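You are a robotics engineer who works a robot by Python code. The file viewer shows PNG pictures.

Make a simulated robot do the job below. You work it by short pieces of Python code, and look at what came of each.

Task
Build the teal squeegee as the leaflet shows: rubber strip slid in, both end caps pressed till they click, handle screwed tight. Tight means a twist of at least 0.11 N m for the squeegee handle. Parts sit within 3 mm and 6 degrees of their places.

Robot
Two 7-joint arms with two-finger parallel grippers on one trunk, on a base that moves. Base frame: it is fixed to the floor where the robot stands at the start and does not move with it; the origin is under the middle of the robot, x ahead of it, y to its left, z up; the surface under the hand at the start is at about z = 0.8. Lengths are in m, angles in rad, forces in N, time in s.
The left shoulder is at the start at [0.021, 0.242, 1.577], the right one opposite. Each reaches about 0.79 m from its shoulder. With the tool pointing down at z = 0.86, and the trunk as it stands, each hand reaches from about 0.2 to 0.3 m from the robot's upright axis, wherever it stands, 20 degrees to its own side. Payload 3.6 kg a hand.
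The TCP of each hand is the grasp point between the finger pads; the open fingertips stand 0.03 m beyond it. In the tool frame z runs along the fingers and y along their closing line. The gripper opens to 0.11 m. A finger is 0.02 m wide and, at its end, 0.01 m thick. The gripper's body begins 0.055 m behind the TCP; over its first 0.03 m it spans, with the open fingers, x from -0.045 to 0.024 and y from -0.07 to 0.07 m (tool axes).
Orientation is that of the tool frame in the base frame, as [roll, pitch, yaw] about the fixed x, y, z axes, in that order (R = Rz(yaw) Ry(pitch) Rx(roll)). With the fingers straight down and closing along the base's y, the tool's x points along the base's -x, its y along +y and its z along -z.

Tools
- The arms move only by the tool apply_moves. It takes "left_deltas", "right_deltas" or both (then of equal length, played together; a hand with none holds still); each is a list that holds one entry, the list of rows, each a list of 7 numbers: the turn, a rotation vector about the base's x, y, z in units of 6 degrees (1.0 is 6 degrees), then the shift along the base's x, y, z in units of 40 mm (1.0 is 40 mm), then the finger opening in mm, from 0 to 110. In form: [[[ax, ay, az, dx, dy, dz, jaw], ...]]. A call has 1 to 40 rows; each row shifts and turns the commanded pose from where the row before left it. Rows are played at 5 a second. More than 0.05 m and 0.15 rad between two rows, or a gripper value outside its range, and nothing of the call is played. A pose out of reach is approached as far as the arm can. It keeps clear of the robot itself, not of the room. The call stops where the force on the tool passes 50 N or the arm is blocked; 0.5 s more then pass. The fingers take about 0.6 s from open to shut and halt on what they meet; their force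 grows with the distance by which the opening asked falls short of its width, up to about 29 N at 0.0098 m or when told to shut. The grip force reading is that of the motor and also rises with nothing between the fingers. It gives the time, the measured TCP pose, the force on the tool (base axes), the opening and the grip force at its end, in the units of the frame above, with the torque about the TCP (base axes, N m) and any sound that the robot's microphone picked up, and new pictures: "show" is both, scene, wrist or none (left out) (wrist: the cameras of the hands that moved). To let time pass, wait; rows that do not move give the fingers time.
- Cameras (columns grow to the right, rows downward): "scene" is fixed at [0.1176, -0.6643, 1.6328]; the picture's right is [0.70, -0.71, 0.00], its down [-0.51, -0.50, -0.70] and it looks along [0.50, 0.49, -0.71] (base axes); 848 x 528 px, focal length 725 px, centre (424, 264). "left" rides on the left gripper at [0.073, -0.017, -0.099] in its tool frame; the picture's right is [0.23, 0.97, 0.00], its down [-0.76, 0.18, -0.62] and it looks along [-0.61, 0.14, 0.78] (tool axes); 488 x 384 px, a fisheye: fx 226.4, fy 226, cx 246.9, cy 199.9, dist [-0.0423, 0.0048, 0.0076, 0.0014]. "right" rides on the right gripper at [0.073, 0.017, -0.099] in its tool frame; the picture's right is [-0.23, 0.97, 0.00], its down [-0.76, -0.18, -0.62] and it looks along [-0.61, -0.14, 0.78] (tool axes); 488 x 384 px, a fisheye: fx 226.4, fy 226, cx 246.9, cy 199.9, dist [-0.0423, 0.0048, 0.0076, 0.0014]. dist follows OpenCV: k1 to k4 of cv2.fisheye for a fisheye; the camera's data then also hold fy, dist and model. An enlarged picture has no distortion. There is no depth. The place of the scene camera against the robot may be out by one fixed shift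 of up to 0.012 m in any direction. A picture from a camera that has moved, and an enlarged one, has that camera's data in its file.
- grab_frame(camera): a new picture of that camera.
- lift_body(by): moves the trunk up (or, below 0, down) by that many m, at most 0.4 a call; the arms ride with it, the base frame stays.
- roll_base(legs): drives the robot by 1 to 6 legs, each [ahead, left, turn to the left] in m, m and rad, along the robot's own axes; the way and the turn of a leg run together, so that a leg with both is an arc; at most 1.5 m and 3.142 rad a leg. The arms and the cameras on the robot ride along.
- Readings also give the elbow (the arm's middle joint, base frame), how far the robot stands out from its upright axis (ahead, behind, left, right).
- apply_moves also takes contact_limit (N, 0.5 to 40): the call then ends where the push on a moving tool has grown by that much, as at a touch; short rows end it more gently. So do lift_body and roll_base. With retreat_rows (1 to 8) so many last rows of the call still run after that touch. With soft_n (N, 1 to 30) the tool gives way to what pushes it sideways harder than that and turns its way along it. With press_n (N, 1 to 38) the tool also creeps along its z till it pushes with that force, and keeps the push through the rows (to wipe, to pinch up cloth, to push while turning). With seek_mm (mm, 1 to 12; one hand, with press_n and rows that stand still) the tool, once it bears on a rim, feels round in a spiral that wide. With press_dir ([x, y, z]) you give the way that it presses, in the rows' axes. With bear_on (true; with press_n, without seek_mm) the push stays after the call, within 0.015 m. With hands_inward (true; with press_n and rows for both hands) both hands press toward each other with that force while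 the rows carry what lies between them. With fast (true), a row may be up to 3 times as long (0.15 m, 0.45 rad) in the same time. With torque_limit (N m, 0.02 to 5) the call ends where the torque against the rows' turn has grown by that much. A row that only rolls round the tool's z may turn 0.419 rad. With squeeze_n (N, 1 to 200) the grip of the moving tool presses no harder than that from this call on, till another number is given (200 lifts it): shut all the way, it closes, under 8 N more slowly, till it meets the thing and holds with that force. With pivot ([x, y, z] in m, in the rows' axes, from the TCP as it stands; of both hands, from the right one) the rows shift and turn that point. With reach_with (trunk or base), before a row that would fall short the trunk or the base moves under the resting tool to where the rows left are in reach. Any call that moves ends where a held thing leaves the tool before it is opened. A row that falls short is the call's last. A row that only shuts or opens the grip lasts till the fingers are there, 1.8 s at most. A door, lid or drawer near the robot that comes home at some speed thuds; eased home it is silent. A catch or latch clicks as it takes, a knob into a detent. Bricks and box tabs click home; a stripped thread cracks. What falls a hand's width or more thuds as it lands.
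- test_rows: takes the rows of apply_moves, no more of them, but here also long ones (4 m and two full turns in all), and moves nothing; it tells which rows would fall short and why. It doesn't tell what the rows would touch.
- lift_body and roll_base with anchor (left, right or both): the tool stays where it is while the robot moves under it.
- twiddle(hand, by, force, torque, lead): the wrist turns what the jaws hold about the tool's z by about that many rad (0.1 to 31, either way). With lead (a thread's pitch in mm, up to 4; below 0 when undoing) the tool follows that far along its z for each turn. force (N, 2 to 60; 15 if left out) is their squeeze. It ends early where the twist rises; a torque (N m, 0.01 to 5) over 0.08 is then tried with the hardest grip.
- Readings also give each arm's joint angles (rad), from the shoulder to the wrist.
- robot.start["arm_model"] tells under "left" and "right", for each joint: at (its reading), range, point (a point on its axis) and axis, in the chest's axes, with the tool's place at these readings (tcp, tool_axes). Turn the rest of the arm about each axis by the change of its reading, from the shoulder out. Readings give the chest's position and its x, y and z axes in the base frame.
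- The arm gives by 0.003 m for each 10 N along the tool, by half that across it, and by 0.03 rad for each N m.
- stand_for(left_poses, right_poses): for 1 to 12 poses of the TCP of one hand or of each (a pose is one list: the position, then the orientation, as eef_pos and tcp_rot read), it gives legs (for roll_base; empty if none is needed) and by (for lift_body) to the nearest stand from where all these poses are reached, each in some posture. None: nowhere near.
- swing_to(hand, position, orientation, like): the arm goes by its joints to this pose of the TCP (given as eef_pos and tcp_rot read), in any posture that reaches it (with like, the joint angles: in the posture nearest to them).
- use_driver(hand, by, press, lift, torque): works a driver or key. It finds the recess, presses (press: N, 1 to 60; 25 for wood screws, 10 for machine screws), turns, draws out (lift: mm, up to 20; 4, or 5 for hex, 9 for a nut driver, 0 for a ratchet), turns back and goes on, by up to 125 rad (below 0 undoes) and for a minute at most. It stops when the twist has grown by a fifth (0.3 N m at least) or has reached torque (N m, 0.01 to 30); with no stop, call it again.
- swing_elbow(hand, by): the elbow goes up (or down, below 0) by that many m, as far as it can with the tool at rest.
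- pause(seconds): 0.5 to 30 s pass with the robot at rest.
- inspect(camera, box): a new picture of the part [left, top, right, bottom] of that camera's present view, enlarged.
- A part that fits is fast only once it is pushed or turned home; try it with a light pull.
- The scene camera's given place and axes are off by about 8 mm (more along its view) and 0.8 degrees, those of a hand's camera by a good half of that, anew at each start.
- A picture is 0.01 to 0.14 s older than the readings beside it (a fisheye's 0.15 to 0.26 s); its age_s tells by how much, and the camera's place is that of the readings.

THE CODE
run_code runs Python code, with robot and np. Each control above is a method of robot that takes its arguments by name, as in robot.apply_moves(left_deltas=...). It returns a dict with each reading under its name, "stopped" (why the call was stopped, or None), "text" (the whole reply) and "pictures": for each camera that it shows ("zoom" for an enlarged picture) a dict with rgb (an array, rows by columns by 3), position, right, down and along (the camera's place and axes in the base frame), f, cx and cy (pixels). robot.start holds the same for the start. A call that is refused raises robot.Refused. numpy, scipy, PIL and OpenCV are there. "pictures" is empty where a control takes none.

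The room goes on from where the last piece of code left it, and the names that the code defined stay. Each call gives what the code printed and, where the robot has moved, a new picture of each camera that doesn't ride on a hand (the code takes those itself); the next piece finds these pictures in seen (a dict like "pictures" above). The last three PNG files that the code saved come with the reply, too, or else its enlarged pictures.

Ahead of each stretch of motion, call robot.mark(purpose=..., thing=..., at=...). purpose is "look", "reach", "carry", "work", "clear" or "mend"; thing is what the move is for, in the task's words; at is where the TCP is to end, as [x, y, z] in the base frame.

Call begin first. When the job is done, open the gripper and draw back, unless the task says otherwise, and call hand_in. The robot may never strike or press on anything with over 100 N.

Request:
begin()

```text
The code runs in /workdir/runs/start0.
clock: 0.0
left_eef_pos: [0.3915, 0.1255, 1.0694]
left_tcp_rot: [-3.141, 0.0, -3.14]
left_ft_force: [-0.4, 0.0, -1.0]
left_torque: [0.0, 0.02, 0.0]
left_opening: 0.1102
left_grasp_force: 0.0
left_joint angles: [0.222, -0.084, -0.279, 1.367, 0.62, -1.955, 0.929]
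left_elbow: [0.1157, 0.2102, 1.2801]
right_eef_pos: [0.4337, -0.2819, 1.1646]
right_tcp_rot: [3.141, 0.0, 3.14]
right_ft_force: [-0.1, -0.6, 0.2]
right_torque: [0.0, -0.03, 0.04]
right_opening: 0.1102
right_grasp_force: 0.1
right_joint angles: [0.38, -0.162, 0.316, 1.546, 1.988, 2.361, 1.939]
right_elbow: [0.1594, -0.1984, 1.2997]
trunk travel left (down, up): [-0.69, 0.073]
robot x, y, heading: [0.0027, 0.0, -0.004]
stands out: [0.489, 0.27, 0.299, 0.352]
chest position: [0.001, -0.0001, 1.5768]
chest axes: [[1.0, 0.0, -0.0018], [0.0, 1.0, 0.0], [0.0018, 0.0, 1.0]]
at 0 s; pictures: scene
```

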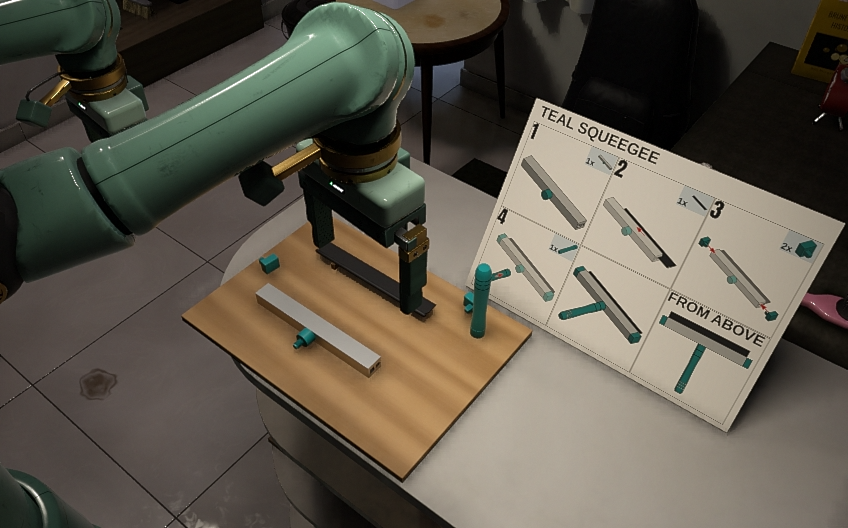

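```python
from PIL import Image
import json
def sv(p,name):
    Image.fromarray(np.asarray(p['rgb']).astype(np.uint8)).save(name)
print(robot.start.keys())
for k,v in robot.start['pictures'].items(): print(k,{a:b for a,b in v.items() if a!='rgb'})
a=robot.inspect(camera='scene',box=[470,90,700,290]); sv(a['pictures']['zoom'],'a.png')
a=robot.inspect(camera='scene',box=[640,170,848,430]); sv(a['pictures']['zoom'],'b.png')
a=robot.inspect(camera='scene',box=[460,190,680,370]); sv(a['pictures']['zoom'],'c.png')
print({a:b for a,b in a['pictures']['zoom'].items() if a!='rgb'})
```

```text
dict_keys(['stopped', 'text', 'clock', 'left_eef_pos', 'left_tcp_rot', 'left_ft_force', 'left_torque', 'left_opening', 'left_grasp_force', 'left_joint angles', 'left_elbow', 'right_eef_pos', 'right_tcp_rot', 'right_ft_force', 'right_torque', 'right_opening', 'right_grasp_force', 'right_joint angles', 'right_elbow', 'trunk travel left (down, up)', 'robot x, y, heading', 'stands out', 'chest position', 'chest axes', 'pictures', 'arm_model'])
scene {'position': array([ 0.1176, -0.6643,  1.6328]), 'right': array([ 0.7025, -0.7117,  0.    ]), 'down': array([-0.5058, -0.4993, -0.7035]), 'along': array([ 0.5006,  0.4942, -0.7107]), 'f': 725.3, 'cx': 424.0, 'cy': 264.0, 'age_s': 0.023}
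right {'position': array([ 0.3582, -0.2646,  1.2633]), 'right': array([0.2278, 0.9737, 0.0024]), 'down': array([ 0.7608, -0.1796,  0.6235]), 'along': array([ 0.6076, -0.1402, -0.7817]), 'f': 226.4, 'cx': 246.9, 'cy': 199.9, 'fy': 226.0, 'dist': array([-0.0423,  0.0048,  0.0076,  0.0014]), 'model': 'fisheye', 'age_s': 0.223}
left {'position': array([0.3196, 0.1069, 1.1689]), 'right': array([-2.279e-01,  9.737e-01,  3.000e-04]), 'down': array([0.7609, 0.1779, 0.624 ]), 'along': array([ 0.6075,  0.1424, -0.7815]), 'f': 226.4, 'cx': 246.9, 'cy': 199.9, 'fy': 226.0, 'dist': array([-0.0423,  0.0048,  0.0076,  0.0014]), 'model': 'fisheye', 'age_s': 0.217}
{'position': array([ 0.1176, -0.6643,  1.6328]), 'right': array([ 0.7025, -0.7117,  0.    ]), 'down': array([-0.5058, -0.4993, -0.7035]), 'along': array([ 0.5006,  0.4942, -0.7107]), 'f': 2127.6, 'cx': -4.3, 'cy': 217.1, 'age_s': 0.023}
at 0 s; pictures: a.png, b.png, c.png
```

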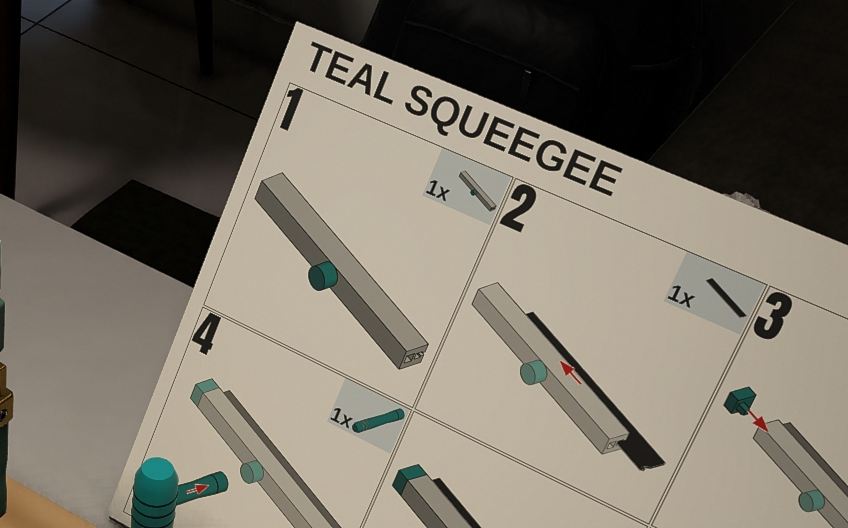

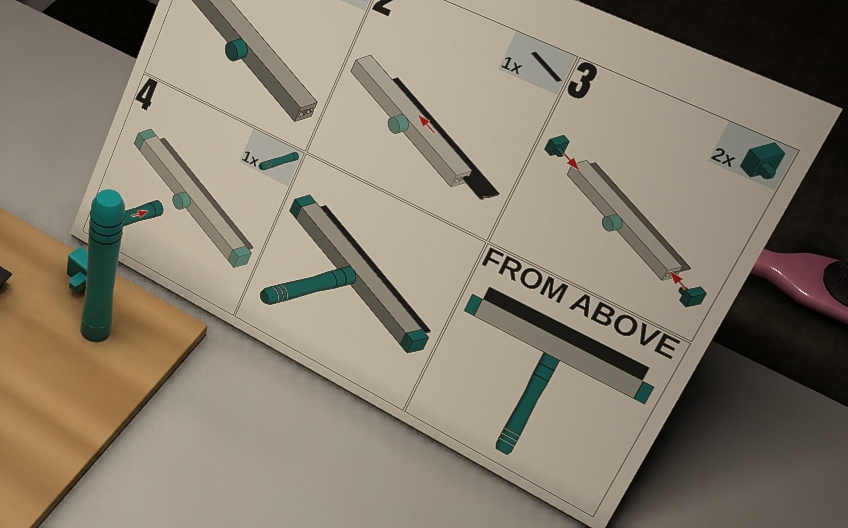

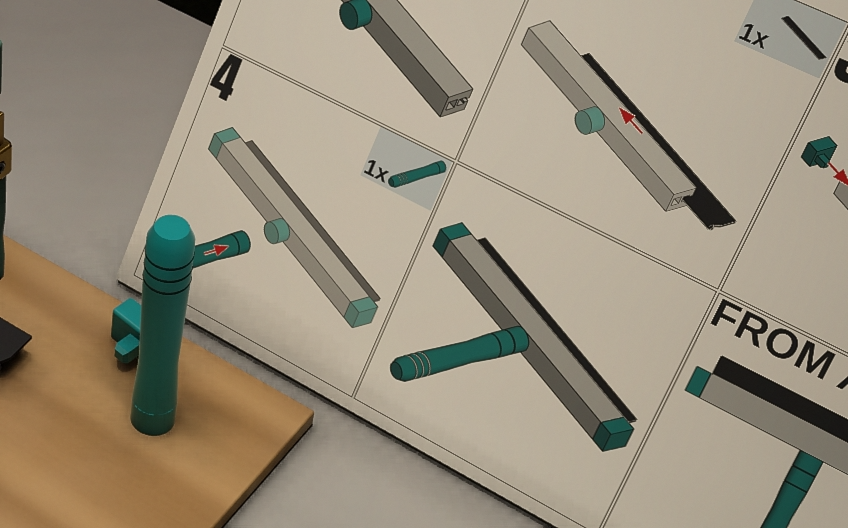

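```python
a=robot.inspect(camera='scene',box=[240,270,400,390]); sv(a['pictures']['zoom'],'a.png'); Z1=a['pictures']['zoom']
L0=robot.grab_frame(camera='left')['pictures']['left']; R0=robot.grab_frame(camera='right')['pictures']['right']
def up(p,name,s=2):
    im=Image.fromarray(np.asarray(p['rgb']).astype(np.uint8)); im.resize((im.width*s,im.height*s),Image.LANCZOS).save(name)
up(L0,'b.png'); up(R0,'c.png')
```

```text
at 0 s; pictures: a.png, b.png, c.png
```

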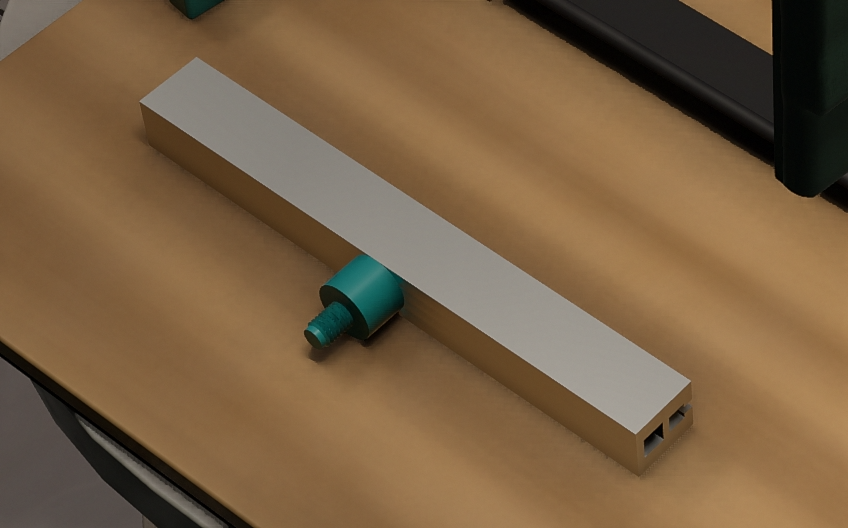

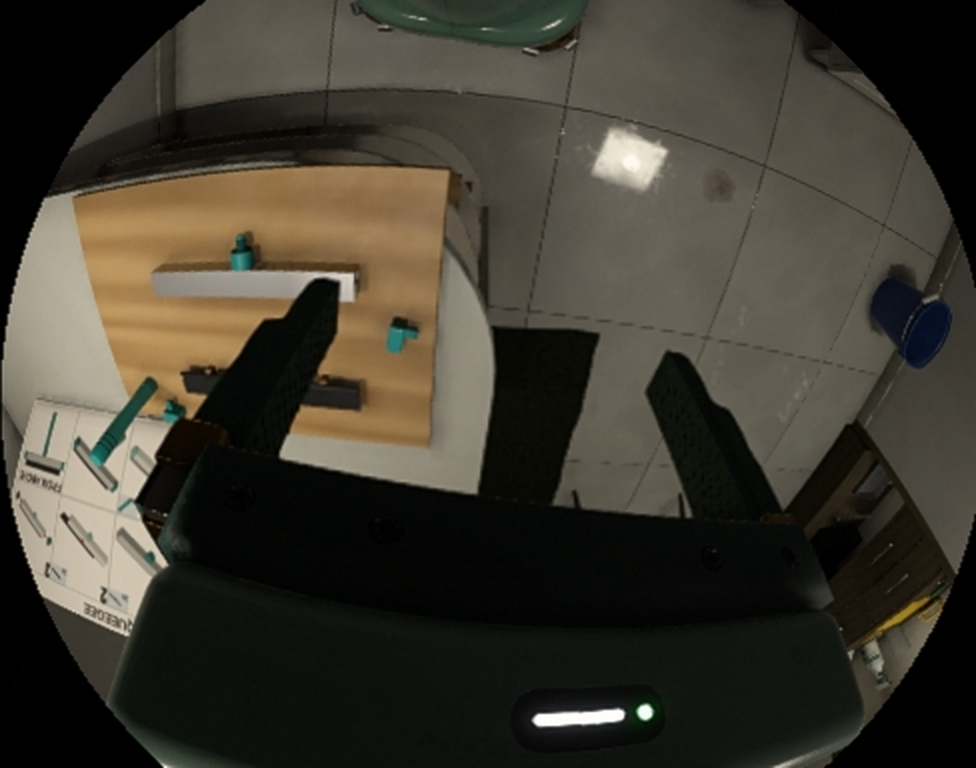

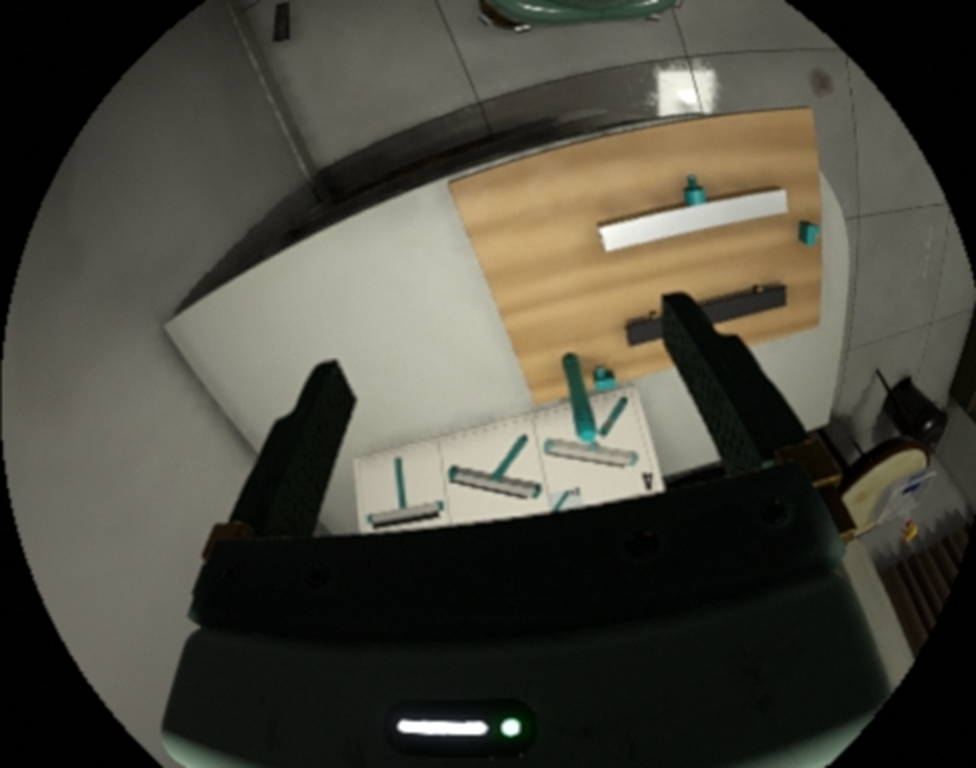

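```python
a=robot.inspect(camera='scene',box=[345,345,405,385]); sv(a['pictures']['zoom'],'a.png'); Z2=a['pictures']['zoom']
a=robot.inspect(camera='scene',box=[390,255,510,345]); sv(a['pictures']['zoom'],'b.png'); Z3=a['pictures']['zoom']
a=robot.inspect(camera='scene',box=[245,225,365,305]); sv(a['pictures']['zoom'],'c.png'); Z4=a['pictures']['zoom']
for z in (Z2,Z3,Z4): print({a:b for a,b in z.items() if a!='rgb'})
```

```text
{'position': array([ 0.1176, -0.6643,  1.6328]), 'right': array([ 0.7025, -0.7117,  0.    ]), 'down': array([-0.5058, -0.4993, -0.7035]), 'along': array([ 0.5006,  0.4942, -0.7107]), 'f': 9574.4, 'cx': 1070.8, 'cy': -1069.2, 'age_s': 0.023}
{'position': array([ 0.1176, -0.6643,  1.6328]), 'right': array([ 0.7025, -0.7117,  0.    ]), 'down': array([-0.5058, -0.4993, -0.7035]), 'along': array([ 0.5006,  0.4942, -0.7107]), 'f': 4255.3, 'cx': 271.5, 'cy': 52.8, 'age_s': 0.023}
{'position': array([ 0.1176, -0.6643,  1.6328]), 'right': array([ 0.7025, -0.7117,  0.    ]), 'down': array([-0.5058, -0.4993, -0.7035]), 'along': array([ 0.5006,  0.4942, -0.7107]), 'f': 4787.2, 'cx': 1209.4, 'cy': 257.4, 'age_s': 0.023}
at 0 s; pictures: a.png, b.png, c.png
```

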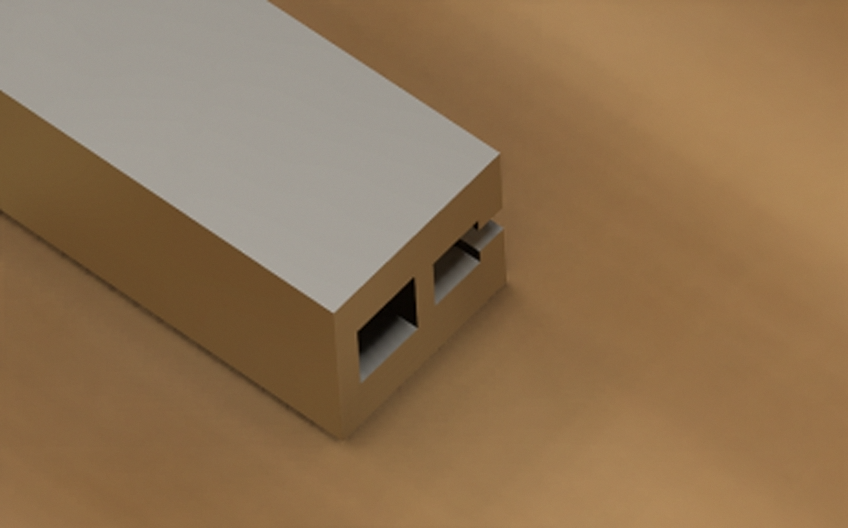

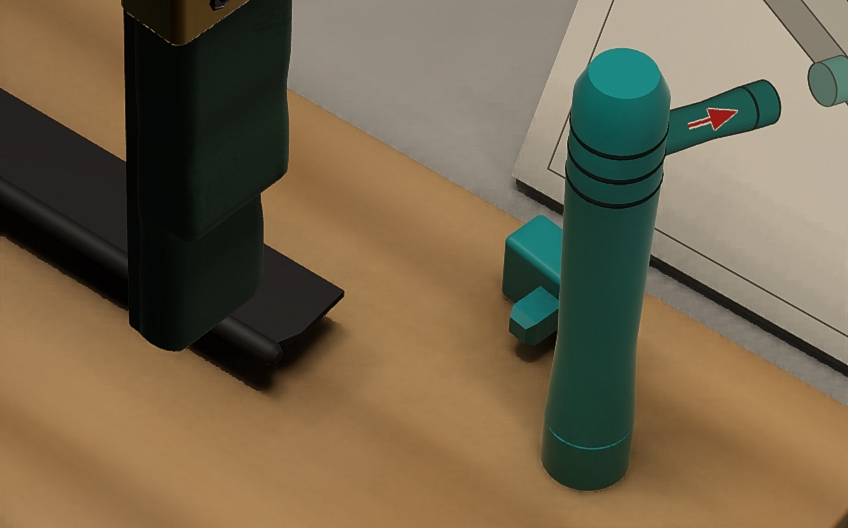

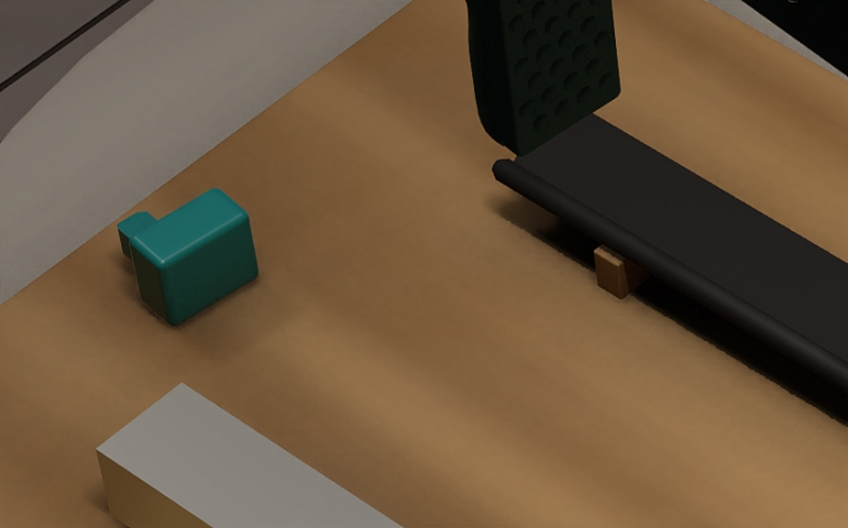

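```python
a=robot.inspect(camera='left',box=[60,100,220,230]); sv(a['pictures']['zoom'],'a.png'); ZL1=a['pictures']['zoom']
a=robot.inspect(camera='right',box=[270,70,420,200]); sv(a['pictures']['zoom'],'b.png'); ZR1=a['pictures']['zoom']
a=robot.inspect(camera='left',box=[150,125,220,215]); sv(a['pictures']['zoom'],'c.png'); ZL2=a['pictures']['zoom']
for z in (ZL1,ZR1,ZL2): print({a:b for a,b in z.items() if a!='rgb'}, z['rgb'].shape)
```

```text
{'position': array([0.3196, 0.1069, 1.1689]), 'right': array([-2.279e-01,  9.737e-01,  3.000e-04]), 'down': array([0.7609, 0.1779, 0.624 ]), 'along': array([ 0.6075,  0.1424, -0.7815]), 'f': 425.2, 'cx': 538.9, 'cy': 349.1, 'age_s': 0.217} (488, 488, 3)
{'position': array([ 0.3582, -0.2646,  1.2633]), 'right': array([0.2278, 0.9737, 0.0024]), 'down': array([ 0.7608, -0.1796,  0.6235]), 'along': array([ 0.6076, -0.1402, -0.7817]), 'f': 443.4, 'cx': -45.6, 'cy': 444.2, 'age_s': 0.223} (488, 488, 3)
{'position': array([0.3196, 0.1069, 1.1689]), 'right': array([-2.279e-01,  9.737e-01,  3.000e-04]), 'down': array([0.7609, 0.1779, 0.624 ]), 'along': array([ 0.6075,  0.1424, -0.7815]), 'f': 1095.7, 'cx': 573.7, 'cy': 409.1, 'age_s': 0.217} (488, 488, 3)
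at 0 s; pictures: a.png, b.png, c.png
```

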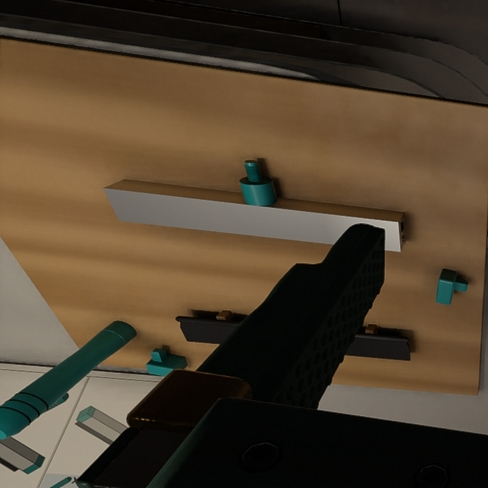

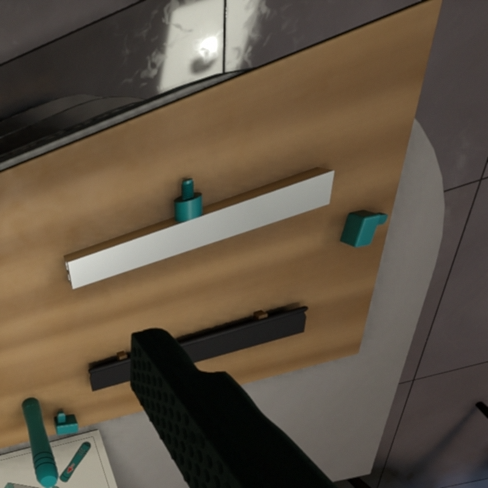

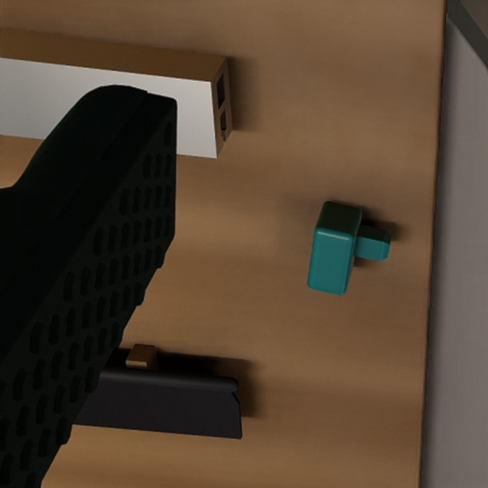

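```python
import cv2
from scipy.spatial.transform import Rotation as Rot
np.set_printoptions(precision=4,suppress=True,linewidth=150)
def ray(p,u,v):
    if p.get('model')=='fisheye':
        K=np.array([[p['f'],0,p['cx']],[0,p['fy'],p['cy']],[0,0,1.]])
        x,y=cv2.fisheye.undistortPoints(np.array([[[u,v]]],float),K,np.array(p['dist']).reshape(4,1))[0,0]
    else:
        x=(u-p['cx'])/p['f']; y=(v-p['cy'])/p['f']
    d=np.array(p['along'])+x*np.array(p['right'])+y*np.array(p['down'])
    return np.array(p['position']),d/np.linalg.norm(d)
def onz(p,u,v,z):
    o,d=ray(p,u,v); return o+d*(z-o[2])/d[2]
def onplane(p,u,v,P,n):
    o,d=ray(p,u,v); return o+d*np.dot(np.array(P)-o,n)/np.dot(d,n)
def tri(*obs):
    A=np.zeros((3,3));b=np.zeros(3);rs=[]
    for p,u,v in obs:
        o,d=ray(p,u,v);M=np.eye(3)-np.outer(d,d);A+=M;b+=M@o;rs.append((o,M))
    X=np.linalg.solve(A,b)
    return X,[round(float(np.linalg.norm(M@(X-o)))*1000,1) for o,M in rs]
def proj(p,X):
    d=np.array(X)-p['position']; z=d@p['along']
    return np.array([p['cx']+p['f']*(d@p['right'])/z,p['cy']+p['f']*(d@p['down'])/z])
S0=robot.start['pictures']['scene']
print('ch top near-right',tri((Z1,636,434),(ZL1,104,187),(ZR1,68,262)))
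print('ch top far-right',tri((Z1,691,381),(ZL1,122,222),(ZR1,74,289)))
print('ch top near-left',tri((Z1,140,102),(ZL1,399,222),(ZR1,335,171)))
print('ch top far-left',tri((Z1,197,58),(ZL1,401,251),(ZR1,330,203)))
print('board far-left',tri((S0,308,222),(ZL1,479,394),(ZR1,359,352)))
print('hands only')
print(tri((ZL1,104,187),(ZR1,68,262)),tri((ZL1,122,222),(ZR1,74,289)),tri((ZL1,399,222),(ZR1,335,171)),tri((ZL1,401,251),(ZR1,330,203)))
print(robot.start['arm_model'])
print(robot.start['text'])
```

```text
ch top near-right (array([ 0.4962, -0.1917,  0.835 ]), [10.7, 3.5, 7.8])
ch top far-right (array([ 0.5228, -0.1882,  0.8353]), [11.4, 4.1, 7.7])
ch top near-left (array([0.4723, 0.0288, 0.8359]), [11.8, 3.6, 8.4])
ch top far-left (array([0.4972, 0.031 , 0.837 ]), [11.2, 3.4, 7.9])
board far-left (array([0.6515, 0.1132, 0.8267]), [26.8, 10.0, 19.7])
hands only
(array([ 0.4998, -0.1905,  0.8401]), [2.4, 2.4]) (array([ 0.5264, -0.1868,  0.8407]), [2.0, 2.0]) (array([0.4775, 0.0283, 0.8388]), [2.6, 2.6]) (array([0.5024, 0.0307, 0.8393]), [2.3, 2.3])
{'left': {'at': [0.22113, -0.08378, -0.27943, 1.36729, 0.61977, -1.95512, 0.92852], 'range': [[-1.15192, 2.96706], [-0.40143, 2.56563], [-2.56563, 2.56563], [0.03491, 2.51327], [-2.86234, 2.86234], [-2.86234, 2.86234], [-3.00197, 3.00197]], 'point': [[0.0195, 0.1737, 0.0003], [0.0195, 0.2418, 0.0002], [0.04, 0.2339, -0.0907], [0.115, 0.2076, -0.2962], [0.204, 0.1805, -0.3224], [0.3915, 0.1244, -0.316], [0.3916, 0.1244, -0.371]], 'axis': [[0.0, -1.0, 0.0], [0.9756, 0.0, 0.2197], [-0.219, 0.0838, 0.9721], [-0.2868, -0.9578, 0.018], [-0.9576, 0.2861, -0.0325], [-0.6942, -0.5187, 0.4991], [-0.0016, 0.0, 1.0]], 'slides': [False, False, False, False, False, False, False], 'tcp': [0.3918, 0.1244, -0.506], 'tool_axes': [[-1.0, 0.0, -0.0015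], [0.0, 1.0, 0.0], [0.0016, 0.0, -1.0]]}, 'right': {'at': [0.38048, -0.16266, 0.31608, 1.54671, 1.98723, 2.36073, 1.93836], 'range': [[-1.15192, 2.96706], [-0.40143, 2.56563], [-2.56563, 2.56563], [0.03491, 2.51327], [-2.86234, 2.86234], [-2.86234, 2.86234], [-3.00197, 3.00197]], 'point': [[0.0195, -0.1736, 0.0003], [0.0195, -0.2416, 0.0003], [0.0538, -0.2265, -0.0855], [0.1602, -0.2001, -0.2766], [0.2541, -0.223, -0.2773], [0.4322, -0.2823, -0.2216], [0.4323, -0.2823, -0.2766]], 'axis': [[0.0, -1.0, 0.0], [-0.9284, 0.0, -0.3717], [0.3668, 0.162, -0.9161], [-0.2313, -0.9379, -0.2584], [0.9097, -0.3027, 0.2844], [0.8092, 0.3112, -0.4983], [0.0022, 0.0002, -1.0]], 'slides': [False, False, False, False, False, False, False], 'tcp': [0.4326, -0.2823, -0.4116], 'tool_axes': [[-1.0, 0.0, -0.0022], [0.0, 1.0, 0.0002], [0.0022, 0.0002, -1.0]]}}
clock: 0.0
left_eef_pos: [0.3915, 0.1255, 1.0694]
left_tcp_rot: [-3.141, 0.0, -3.14]
left_ft_force: [-0.4, 0.0, -1.0]
left_torque: [0.0, 0.02, 0.0]
left_opening: 0.1102
left_grasp_force: 0.0
left_joint angles: [0.222, -0.084, -0.279, 1.367, 0.62, -1.955, 0.929]
left_elbow: [0.1157, 0.2102, 1.2801]
right_eef_pos: [0.4337, -0.2819, 1.1646]
right_tcp_rot: [3.141, 0.0, 3.14]
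right_ft_force: [-0.1, -0.6, 0.2]
right_torque: [0.0, -0.03, 0.04]
right_opening: 0.1102
right_grasp_force: 0.1
right_joint angles: [0.38, -0.162, 0.316, 1.546, 1.988, 2.361, 1.939]
right_elbow: [0.1594, -0.1984, 1.2997]
trunk travel left (down, up): [-0.69, 0.073]
robot x, y, heading: [0.0027, 0.0, -0.004]
stands out: [0.489, 0.27, 0.299, 0.352]
chest position: [0.001, -0.0001, 1.5768]
chest axes: [[1.0, 0.0, -0.0018], [0.0, 1.0, 0.0], [0.0018, 0.0, 1.0]]
at 0 s; pictures: none, as the robot has not moved
```

```python
PICS={}
STATE=robot.start
def zoom(cam,box,key,name=None,s=1):
    a=robot.inspect(camera=cam,box=[int(round(b)) for b in box]); p=a['pictures']['zoom']; p['cam']=cam
    if cam!='scene':
        p['tcp']=np.array(STATE[cam+'_eef_pos']); p['rot']=np.array(STATE[cam+'_tcp_rot'])
    PICS[key]=p
    if name: up(p,name,s)
    return p
zoom('right',[270,165,320,225],'R0h','a.png',2)
zoom('left',[35,175,105,240],'L0h','b.png',2)
zoom('right',[300,130,400,185],'R0s','c.png',2)
```

```text
at 0 s; pictures: a.png, b.png, c.png
```

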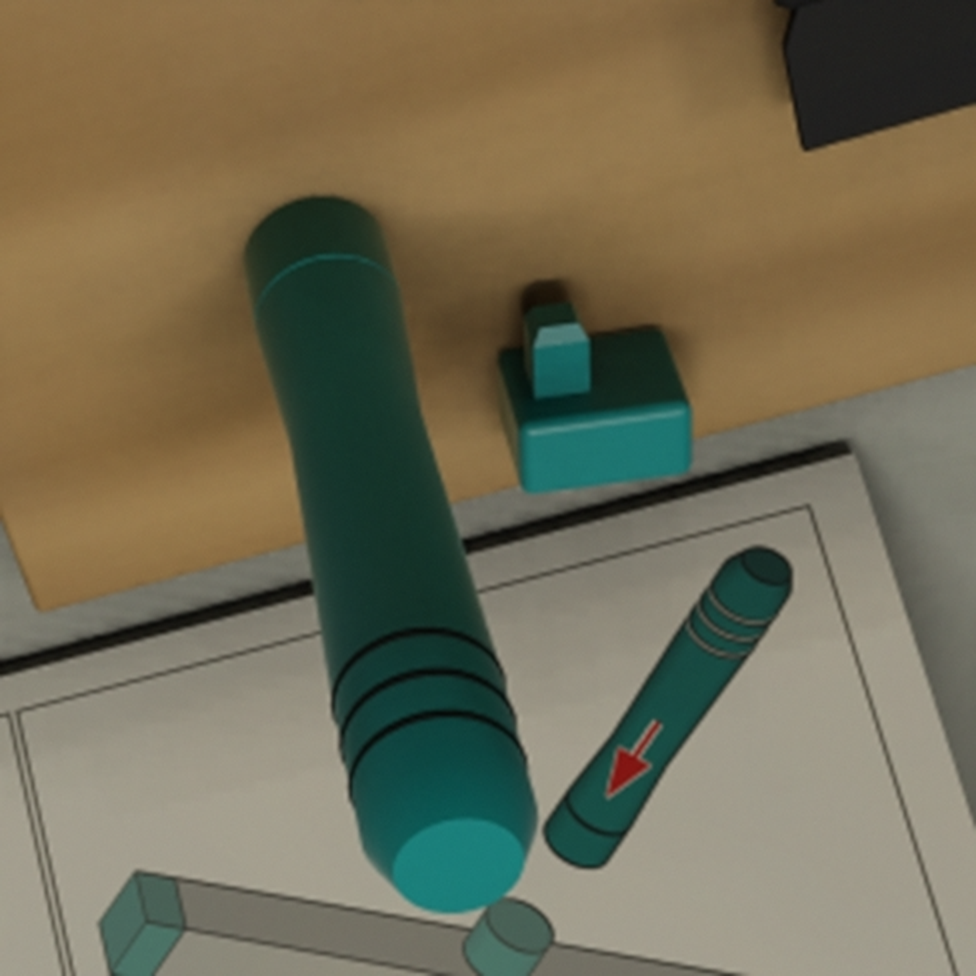

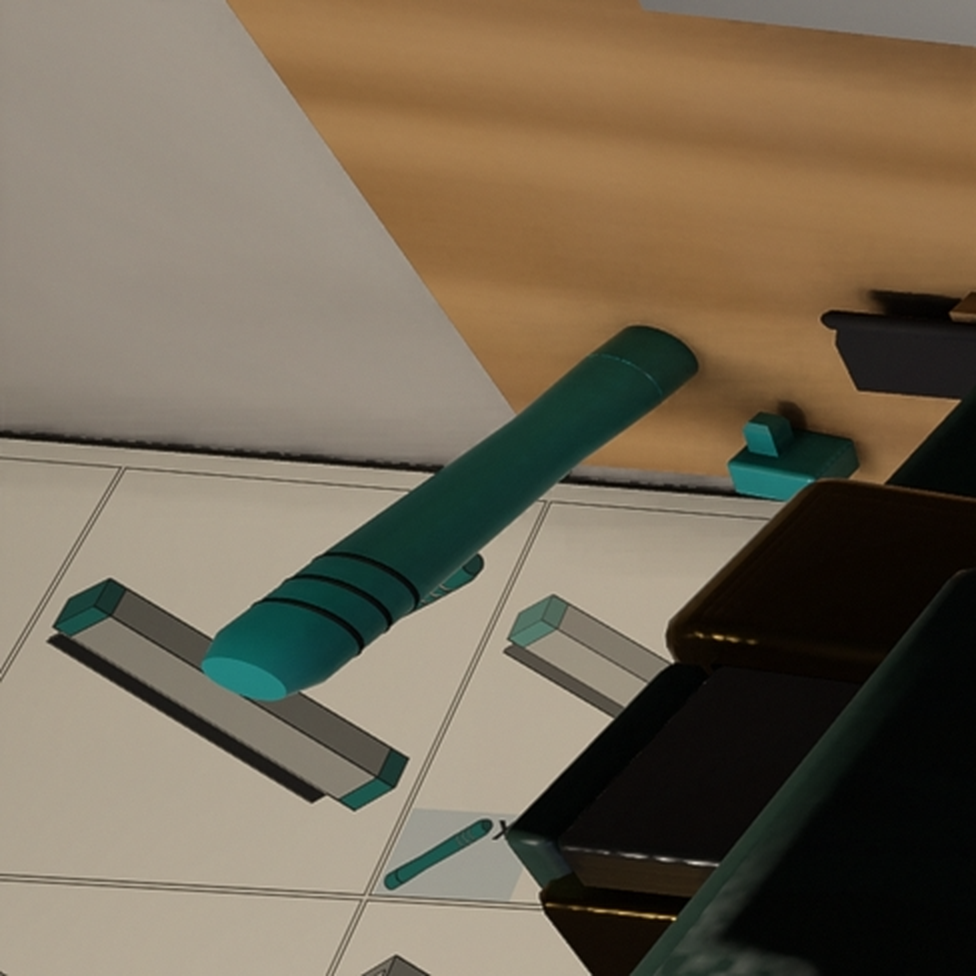

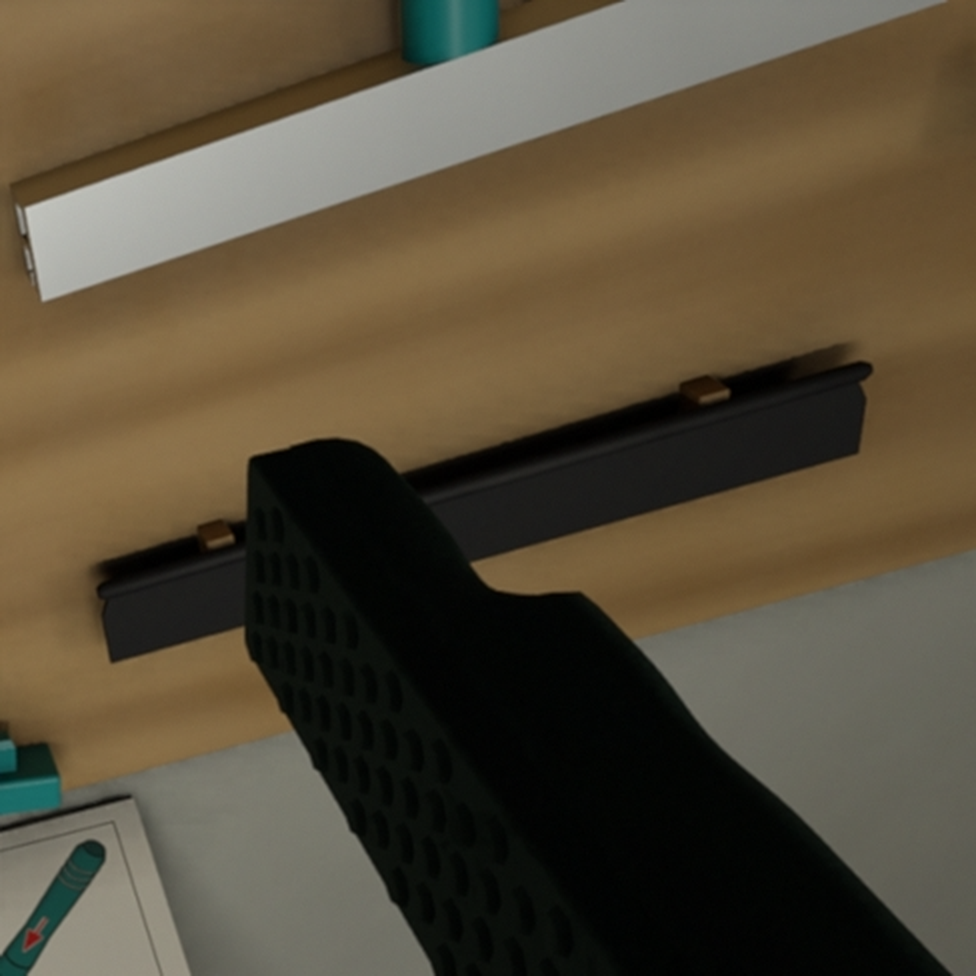

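```python
from PIL import ImageDraw
def gam(rgb,g): return (255*(np.asarray(rgb)/255.)**g).astype(np.uint8)
def show(ps,name,s=1,g=1.0,cols=2):
    if isinstance(ps,dict): ps=[ps]
    ims=[Image.fromarray(gam(p['rgb'],g)) for p in ps]
    ims=[im.resize((int(im.width*s),int(im.height*s)),Image.LANCZOS) for im in ims]
    w,h=ims[0].size; n=len(ims); c=min(cols,n); r=(n+c-1)//c
    out=Image.new('RGB',(w*c,h*r))
    for i,im in enumerate(ims): out.paste(im,((i%c)*w,(i//c)*h))
    out.save(name)
a=zoom('right',[125,170,195,240],'Rf1'); b=zoom('right',[315,135,385,205],'Rf2')
c=zoom('left',[115,130,185,200],'Lf1'); d=zoom('left',[310,165,380,235],'Lf2')
show([a,b,c,d],'a.png',1,0.45)
e=zoom('scene',[385,265,445,320],'Sf1'); f=zoom('scene',[295,200,355,255],'Sf2')
show([e,f],'b.png',1,0.45,cols=1)
p=PICS['R0h'];q=PICS['L0h']
print('handle top',tri((p,459/2,864/2),(q,244/2,678/2)), 'base',onz(p,317/2,258/2,0.817))
for uv in [(522,428),(690,404),(691,471),(524,492)]: print('cap2',onz(p,uv[0]/2,uv[1]/2,0.839))
print('leaflet',onz(p,848/2,442/2,0.803),onz(p,0,662/2,0.803))
p=PICS['R0s']
for uv in [(97,591),(873,369),(858,452),(111,661)]: print('strip',onz(p,uv[0]/2,uv[1]/2,0.829))
for uv in [(316,229),(357,234),(345,295),(307,290)]: print('cap1',onz(ZL2,*uv,0.839))
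print('rest',onz(p,215/2,533/2,0.825),onz(p,705/2,390/2,0.825))
```

```text
handle top (array([ 0.6623, -0.2429,  0.9543]), [0.9, 0.9]) base [ 0.6674 -0.2414  0.817 ]
cap2 [ 0.6897 -0.2164  0.839 ]
cap2 [ 0.691  -0.1916  0.839 ]
cap2 [ 0.7037 -0.1921  0.839 ]
cap2 [ 0.7019 -0.2171  0.839 ]
leaflet [ 0.7329 -0.1607  0.803 ] [ 0.7473 -0.3038  0.803 ]
strip [ 0.6289 -0.1744  0.829 ]
strip [0.6068 0.0449 0.829 ]
strip [0.6333 0.0471 0.829 ]
strip [ 0.6561 -0.1712  0.829 ]
cap1 [0.5196 0.0637 0.839 ]
cap1 [0.5184 0.0775 0.839 ]
cap1 [0.544 0.076 0.839]
cap1 [0.545  0.0626 0.839 ]
rest [ 0.6192 -0.1372  0.825 ] [0.6047 0.0017 0.825 ]
at 0 s; pictures: a.png, b.png
```

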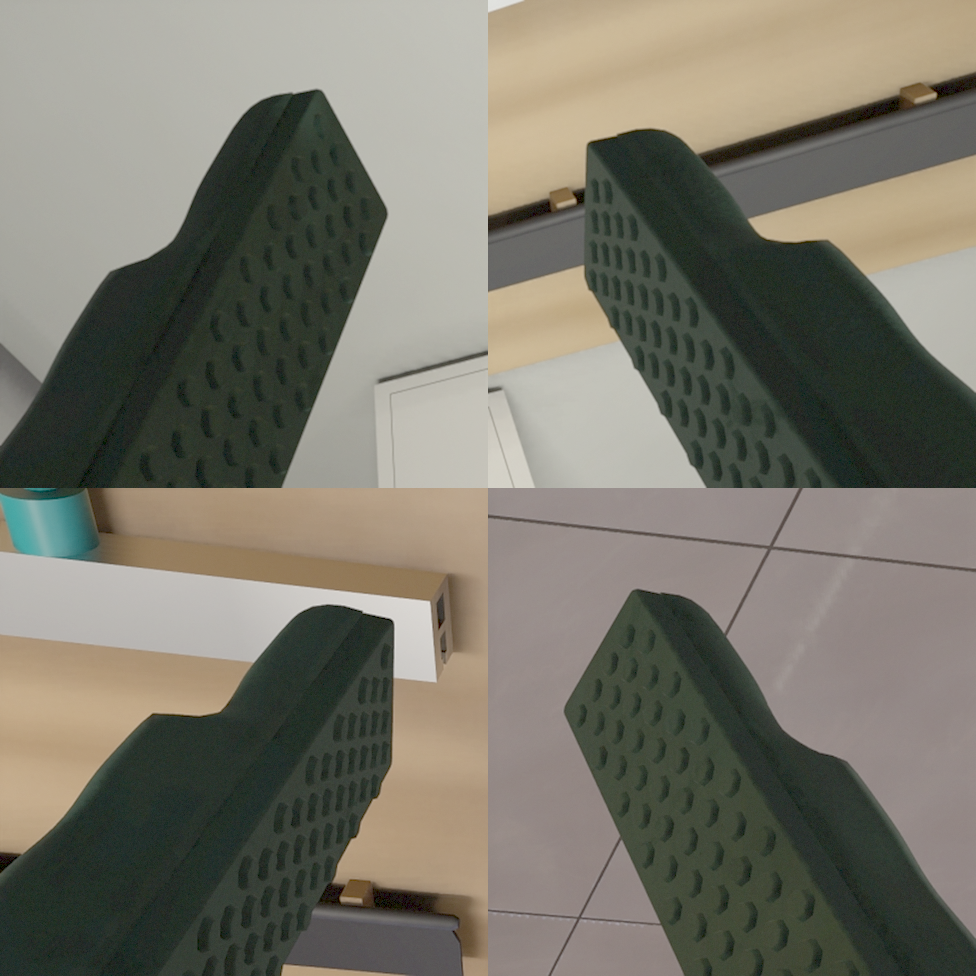

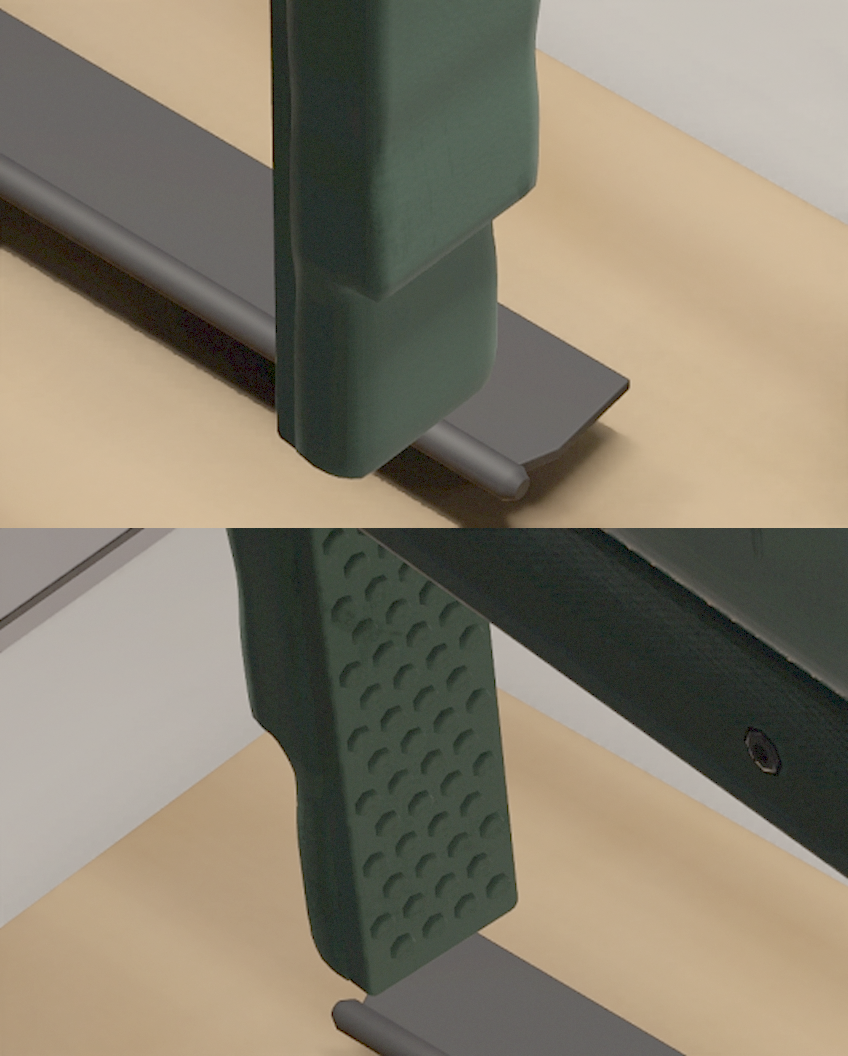

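```python
def Rz(a): return Rot.from_euler('z',a,degrees=True).as_matrix()
def Rx(a): return Rot.from_euler('x',a,degrees=True).as_matrix()
def Ry(a): return Rot.from_euler('y',a,degrees=True).as_matrix()
RD=np.diag([-1.,1,-1])
def eul(R): return Rot.from_matrix(R).as_euler('xyz')
def mat(e): return Rot.from_euler('xyz',e).as_matrix()
def pose(p,R): return [float(x) for x in list(p)+list(eul(R))]
# tool orientation: yaw from start, lean = body leans away from the camera side
def TO(yaw,lean=0): return Rz(yaw)@RD@Ry(lean)
print(TO(0,15),TO(-90,30))
print('board corners',onz(R0,225,90,0.817),onz(R0,406,54,0.817),onz(R0,409,163,0.817),onz(R0,267,201,0.817))
print('base front',onz(L0,240,21,0.2),onz(R0,285,11,0.2),onz(L0,240,21,0.1))
print('table foot',onz(R0,310,34,0.0),onz(L0,180,45,0.0))
# leaflet
bl=onz(S0,467,286,0.803); br=onz(S0,727,431,0.803); print(bl,br)
n=(br-bl)/np.linalg.norm(br-bl)
print(onplane(S0,537,98,bl,n),onplane(S0,845,223,br,n))
Lp=[pose([0.498,-0.055,0.861],TO(-84))]
Rp=[pose([0.63,-0.08,0.85],TO(-84,30)),pose([0.54,-0.32,0.85],TO(-84,30)),pose([0.71,-0.204,0.853],TO(-3,15)),pose([0.532,0.05,0.85],TO(-93,45)),pose([0.665,-0.242,0.95],TO(0))]
r=robot.stand_for(left_poses=Lp,right_poses=Rp); print(r['text'])
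a=zoom('scene',[230,110,450,320],'Sg'); show(a,'a.png',1.3,0.6)
```

```text
[[-0.9659  0.     -0.2588]
 [ 0.      1.      0.    ]
 [ 0.2588  0.     -0.9659]] [[-0.     1.    -0.   ]
 [ 0.866  0.     0.5  ]
 [ 0.5    0.    -0.866]]
board corners [ 0.428  -0.3237  0.817 ] [0.386  0.0883 0.817 ] [0.6809 0.1192 0.817 ] [ 0.7203 -0.2958  0.817 ]
base front [0.1958 0.0502 0.2   ] [ 0.1953 -0.0532  0.2   ] [0.183  0.0443 0.1   ]
table foot [0.316  0.0933 0.    ] [ 0.3425 -0.2291  0.    ]
[ 0.7149 -0.1691  0.803 ] [ 0.7619 -0.5864  0.803 ]
[ 0.8645 -0.1522  1.0671] [ 1.4522 -0.5086  0.6771]
legs: [[0.15, 0.0, 0.0]]
by: -0.5
at 0 s; pictures: scene, a.png
```

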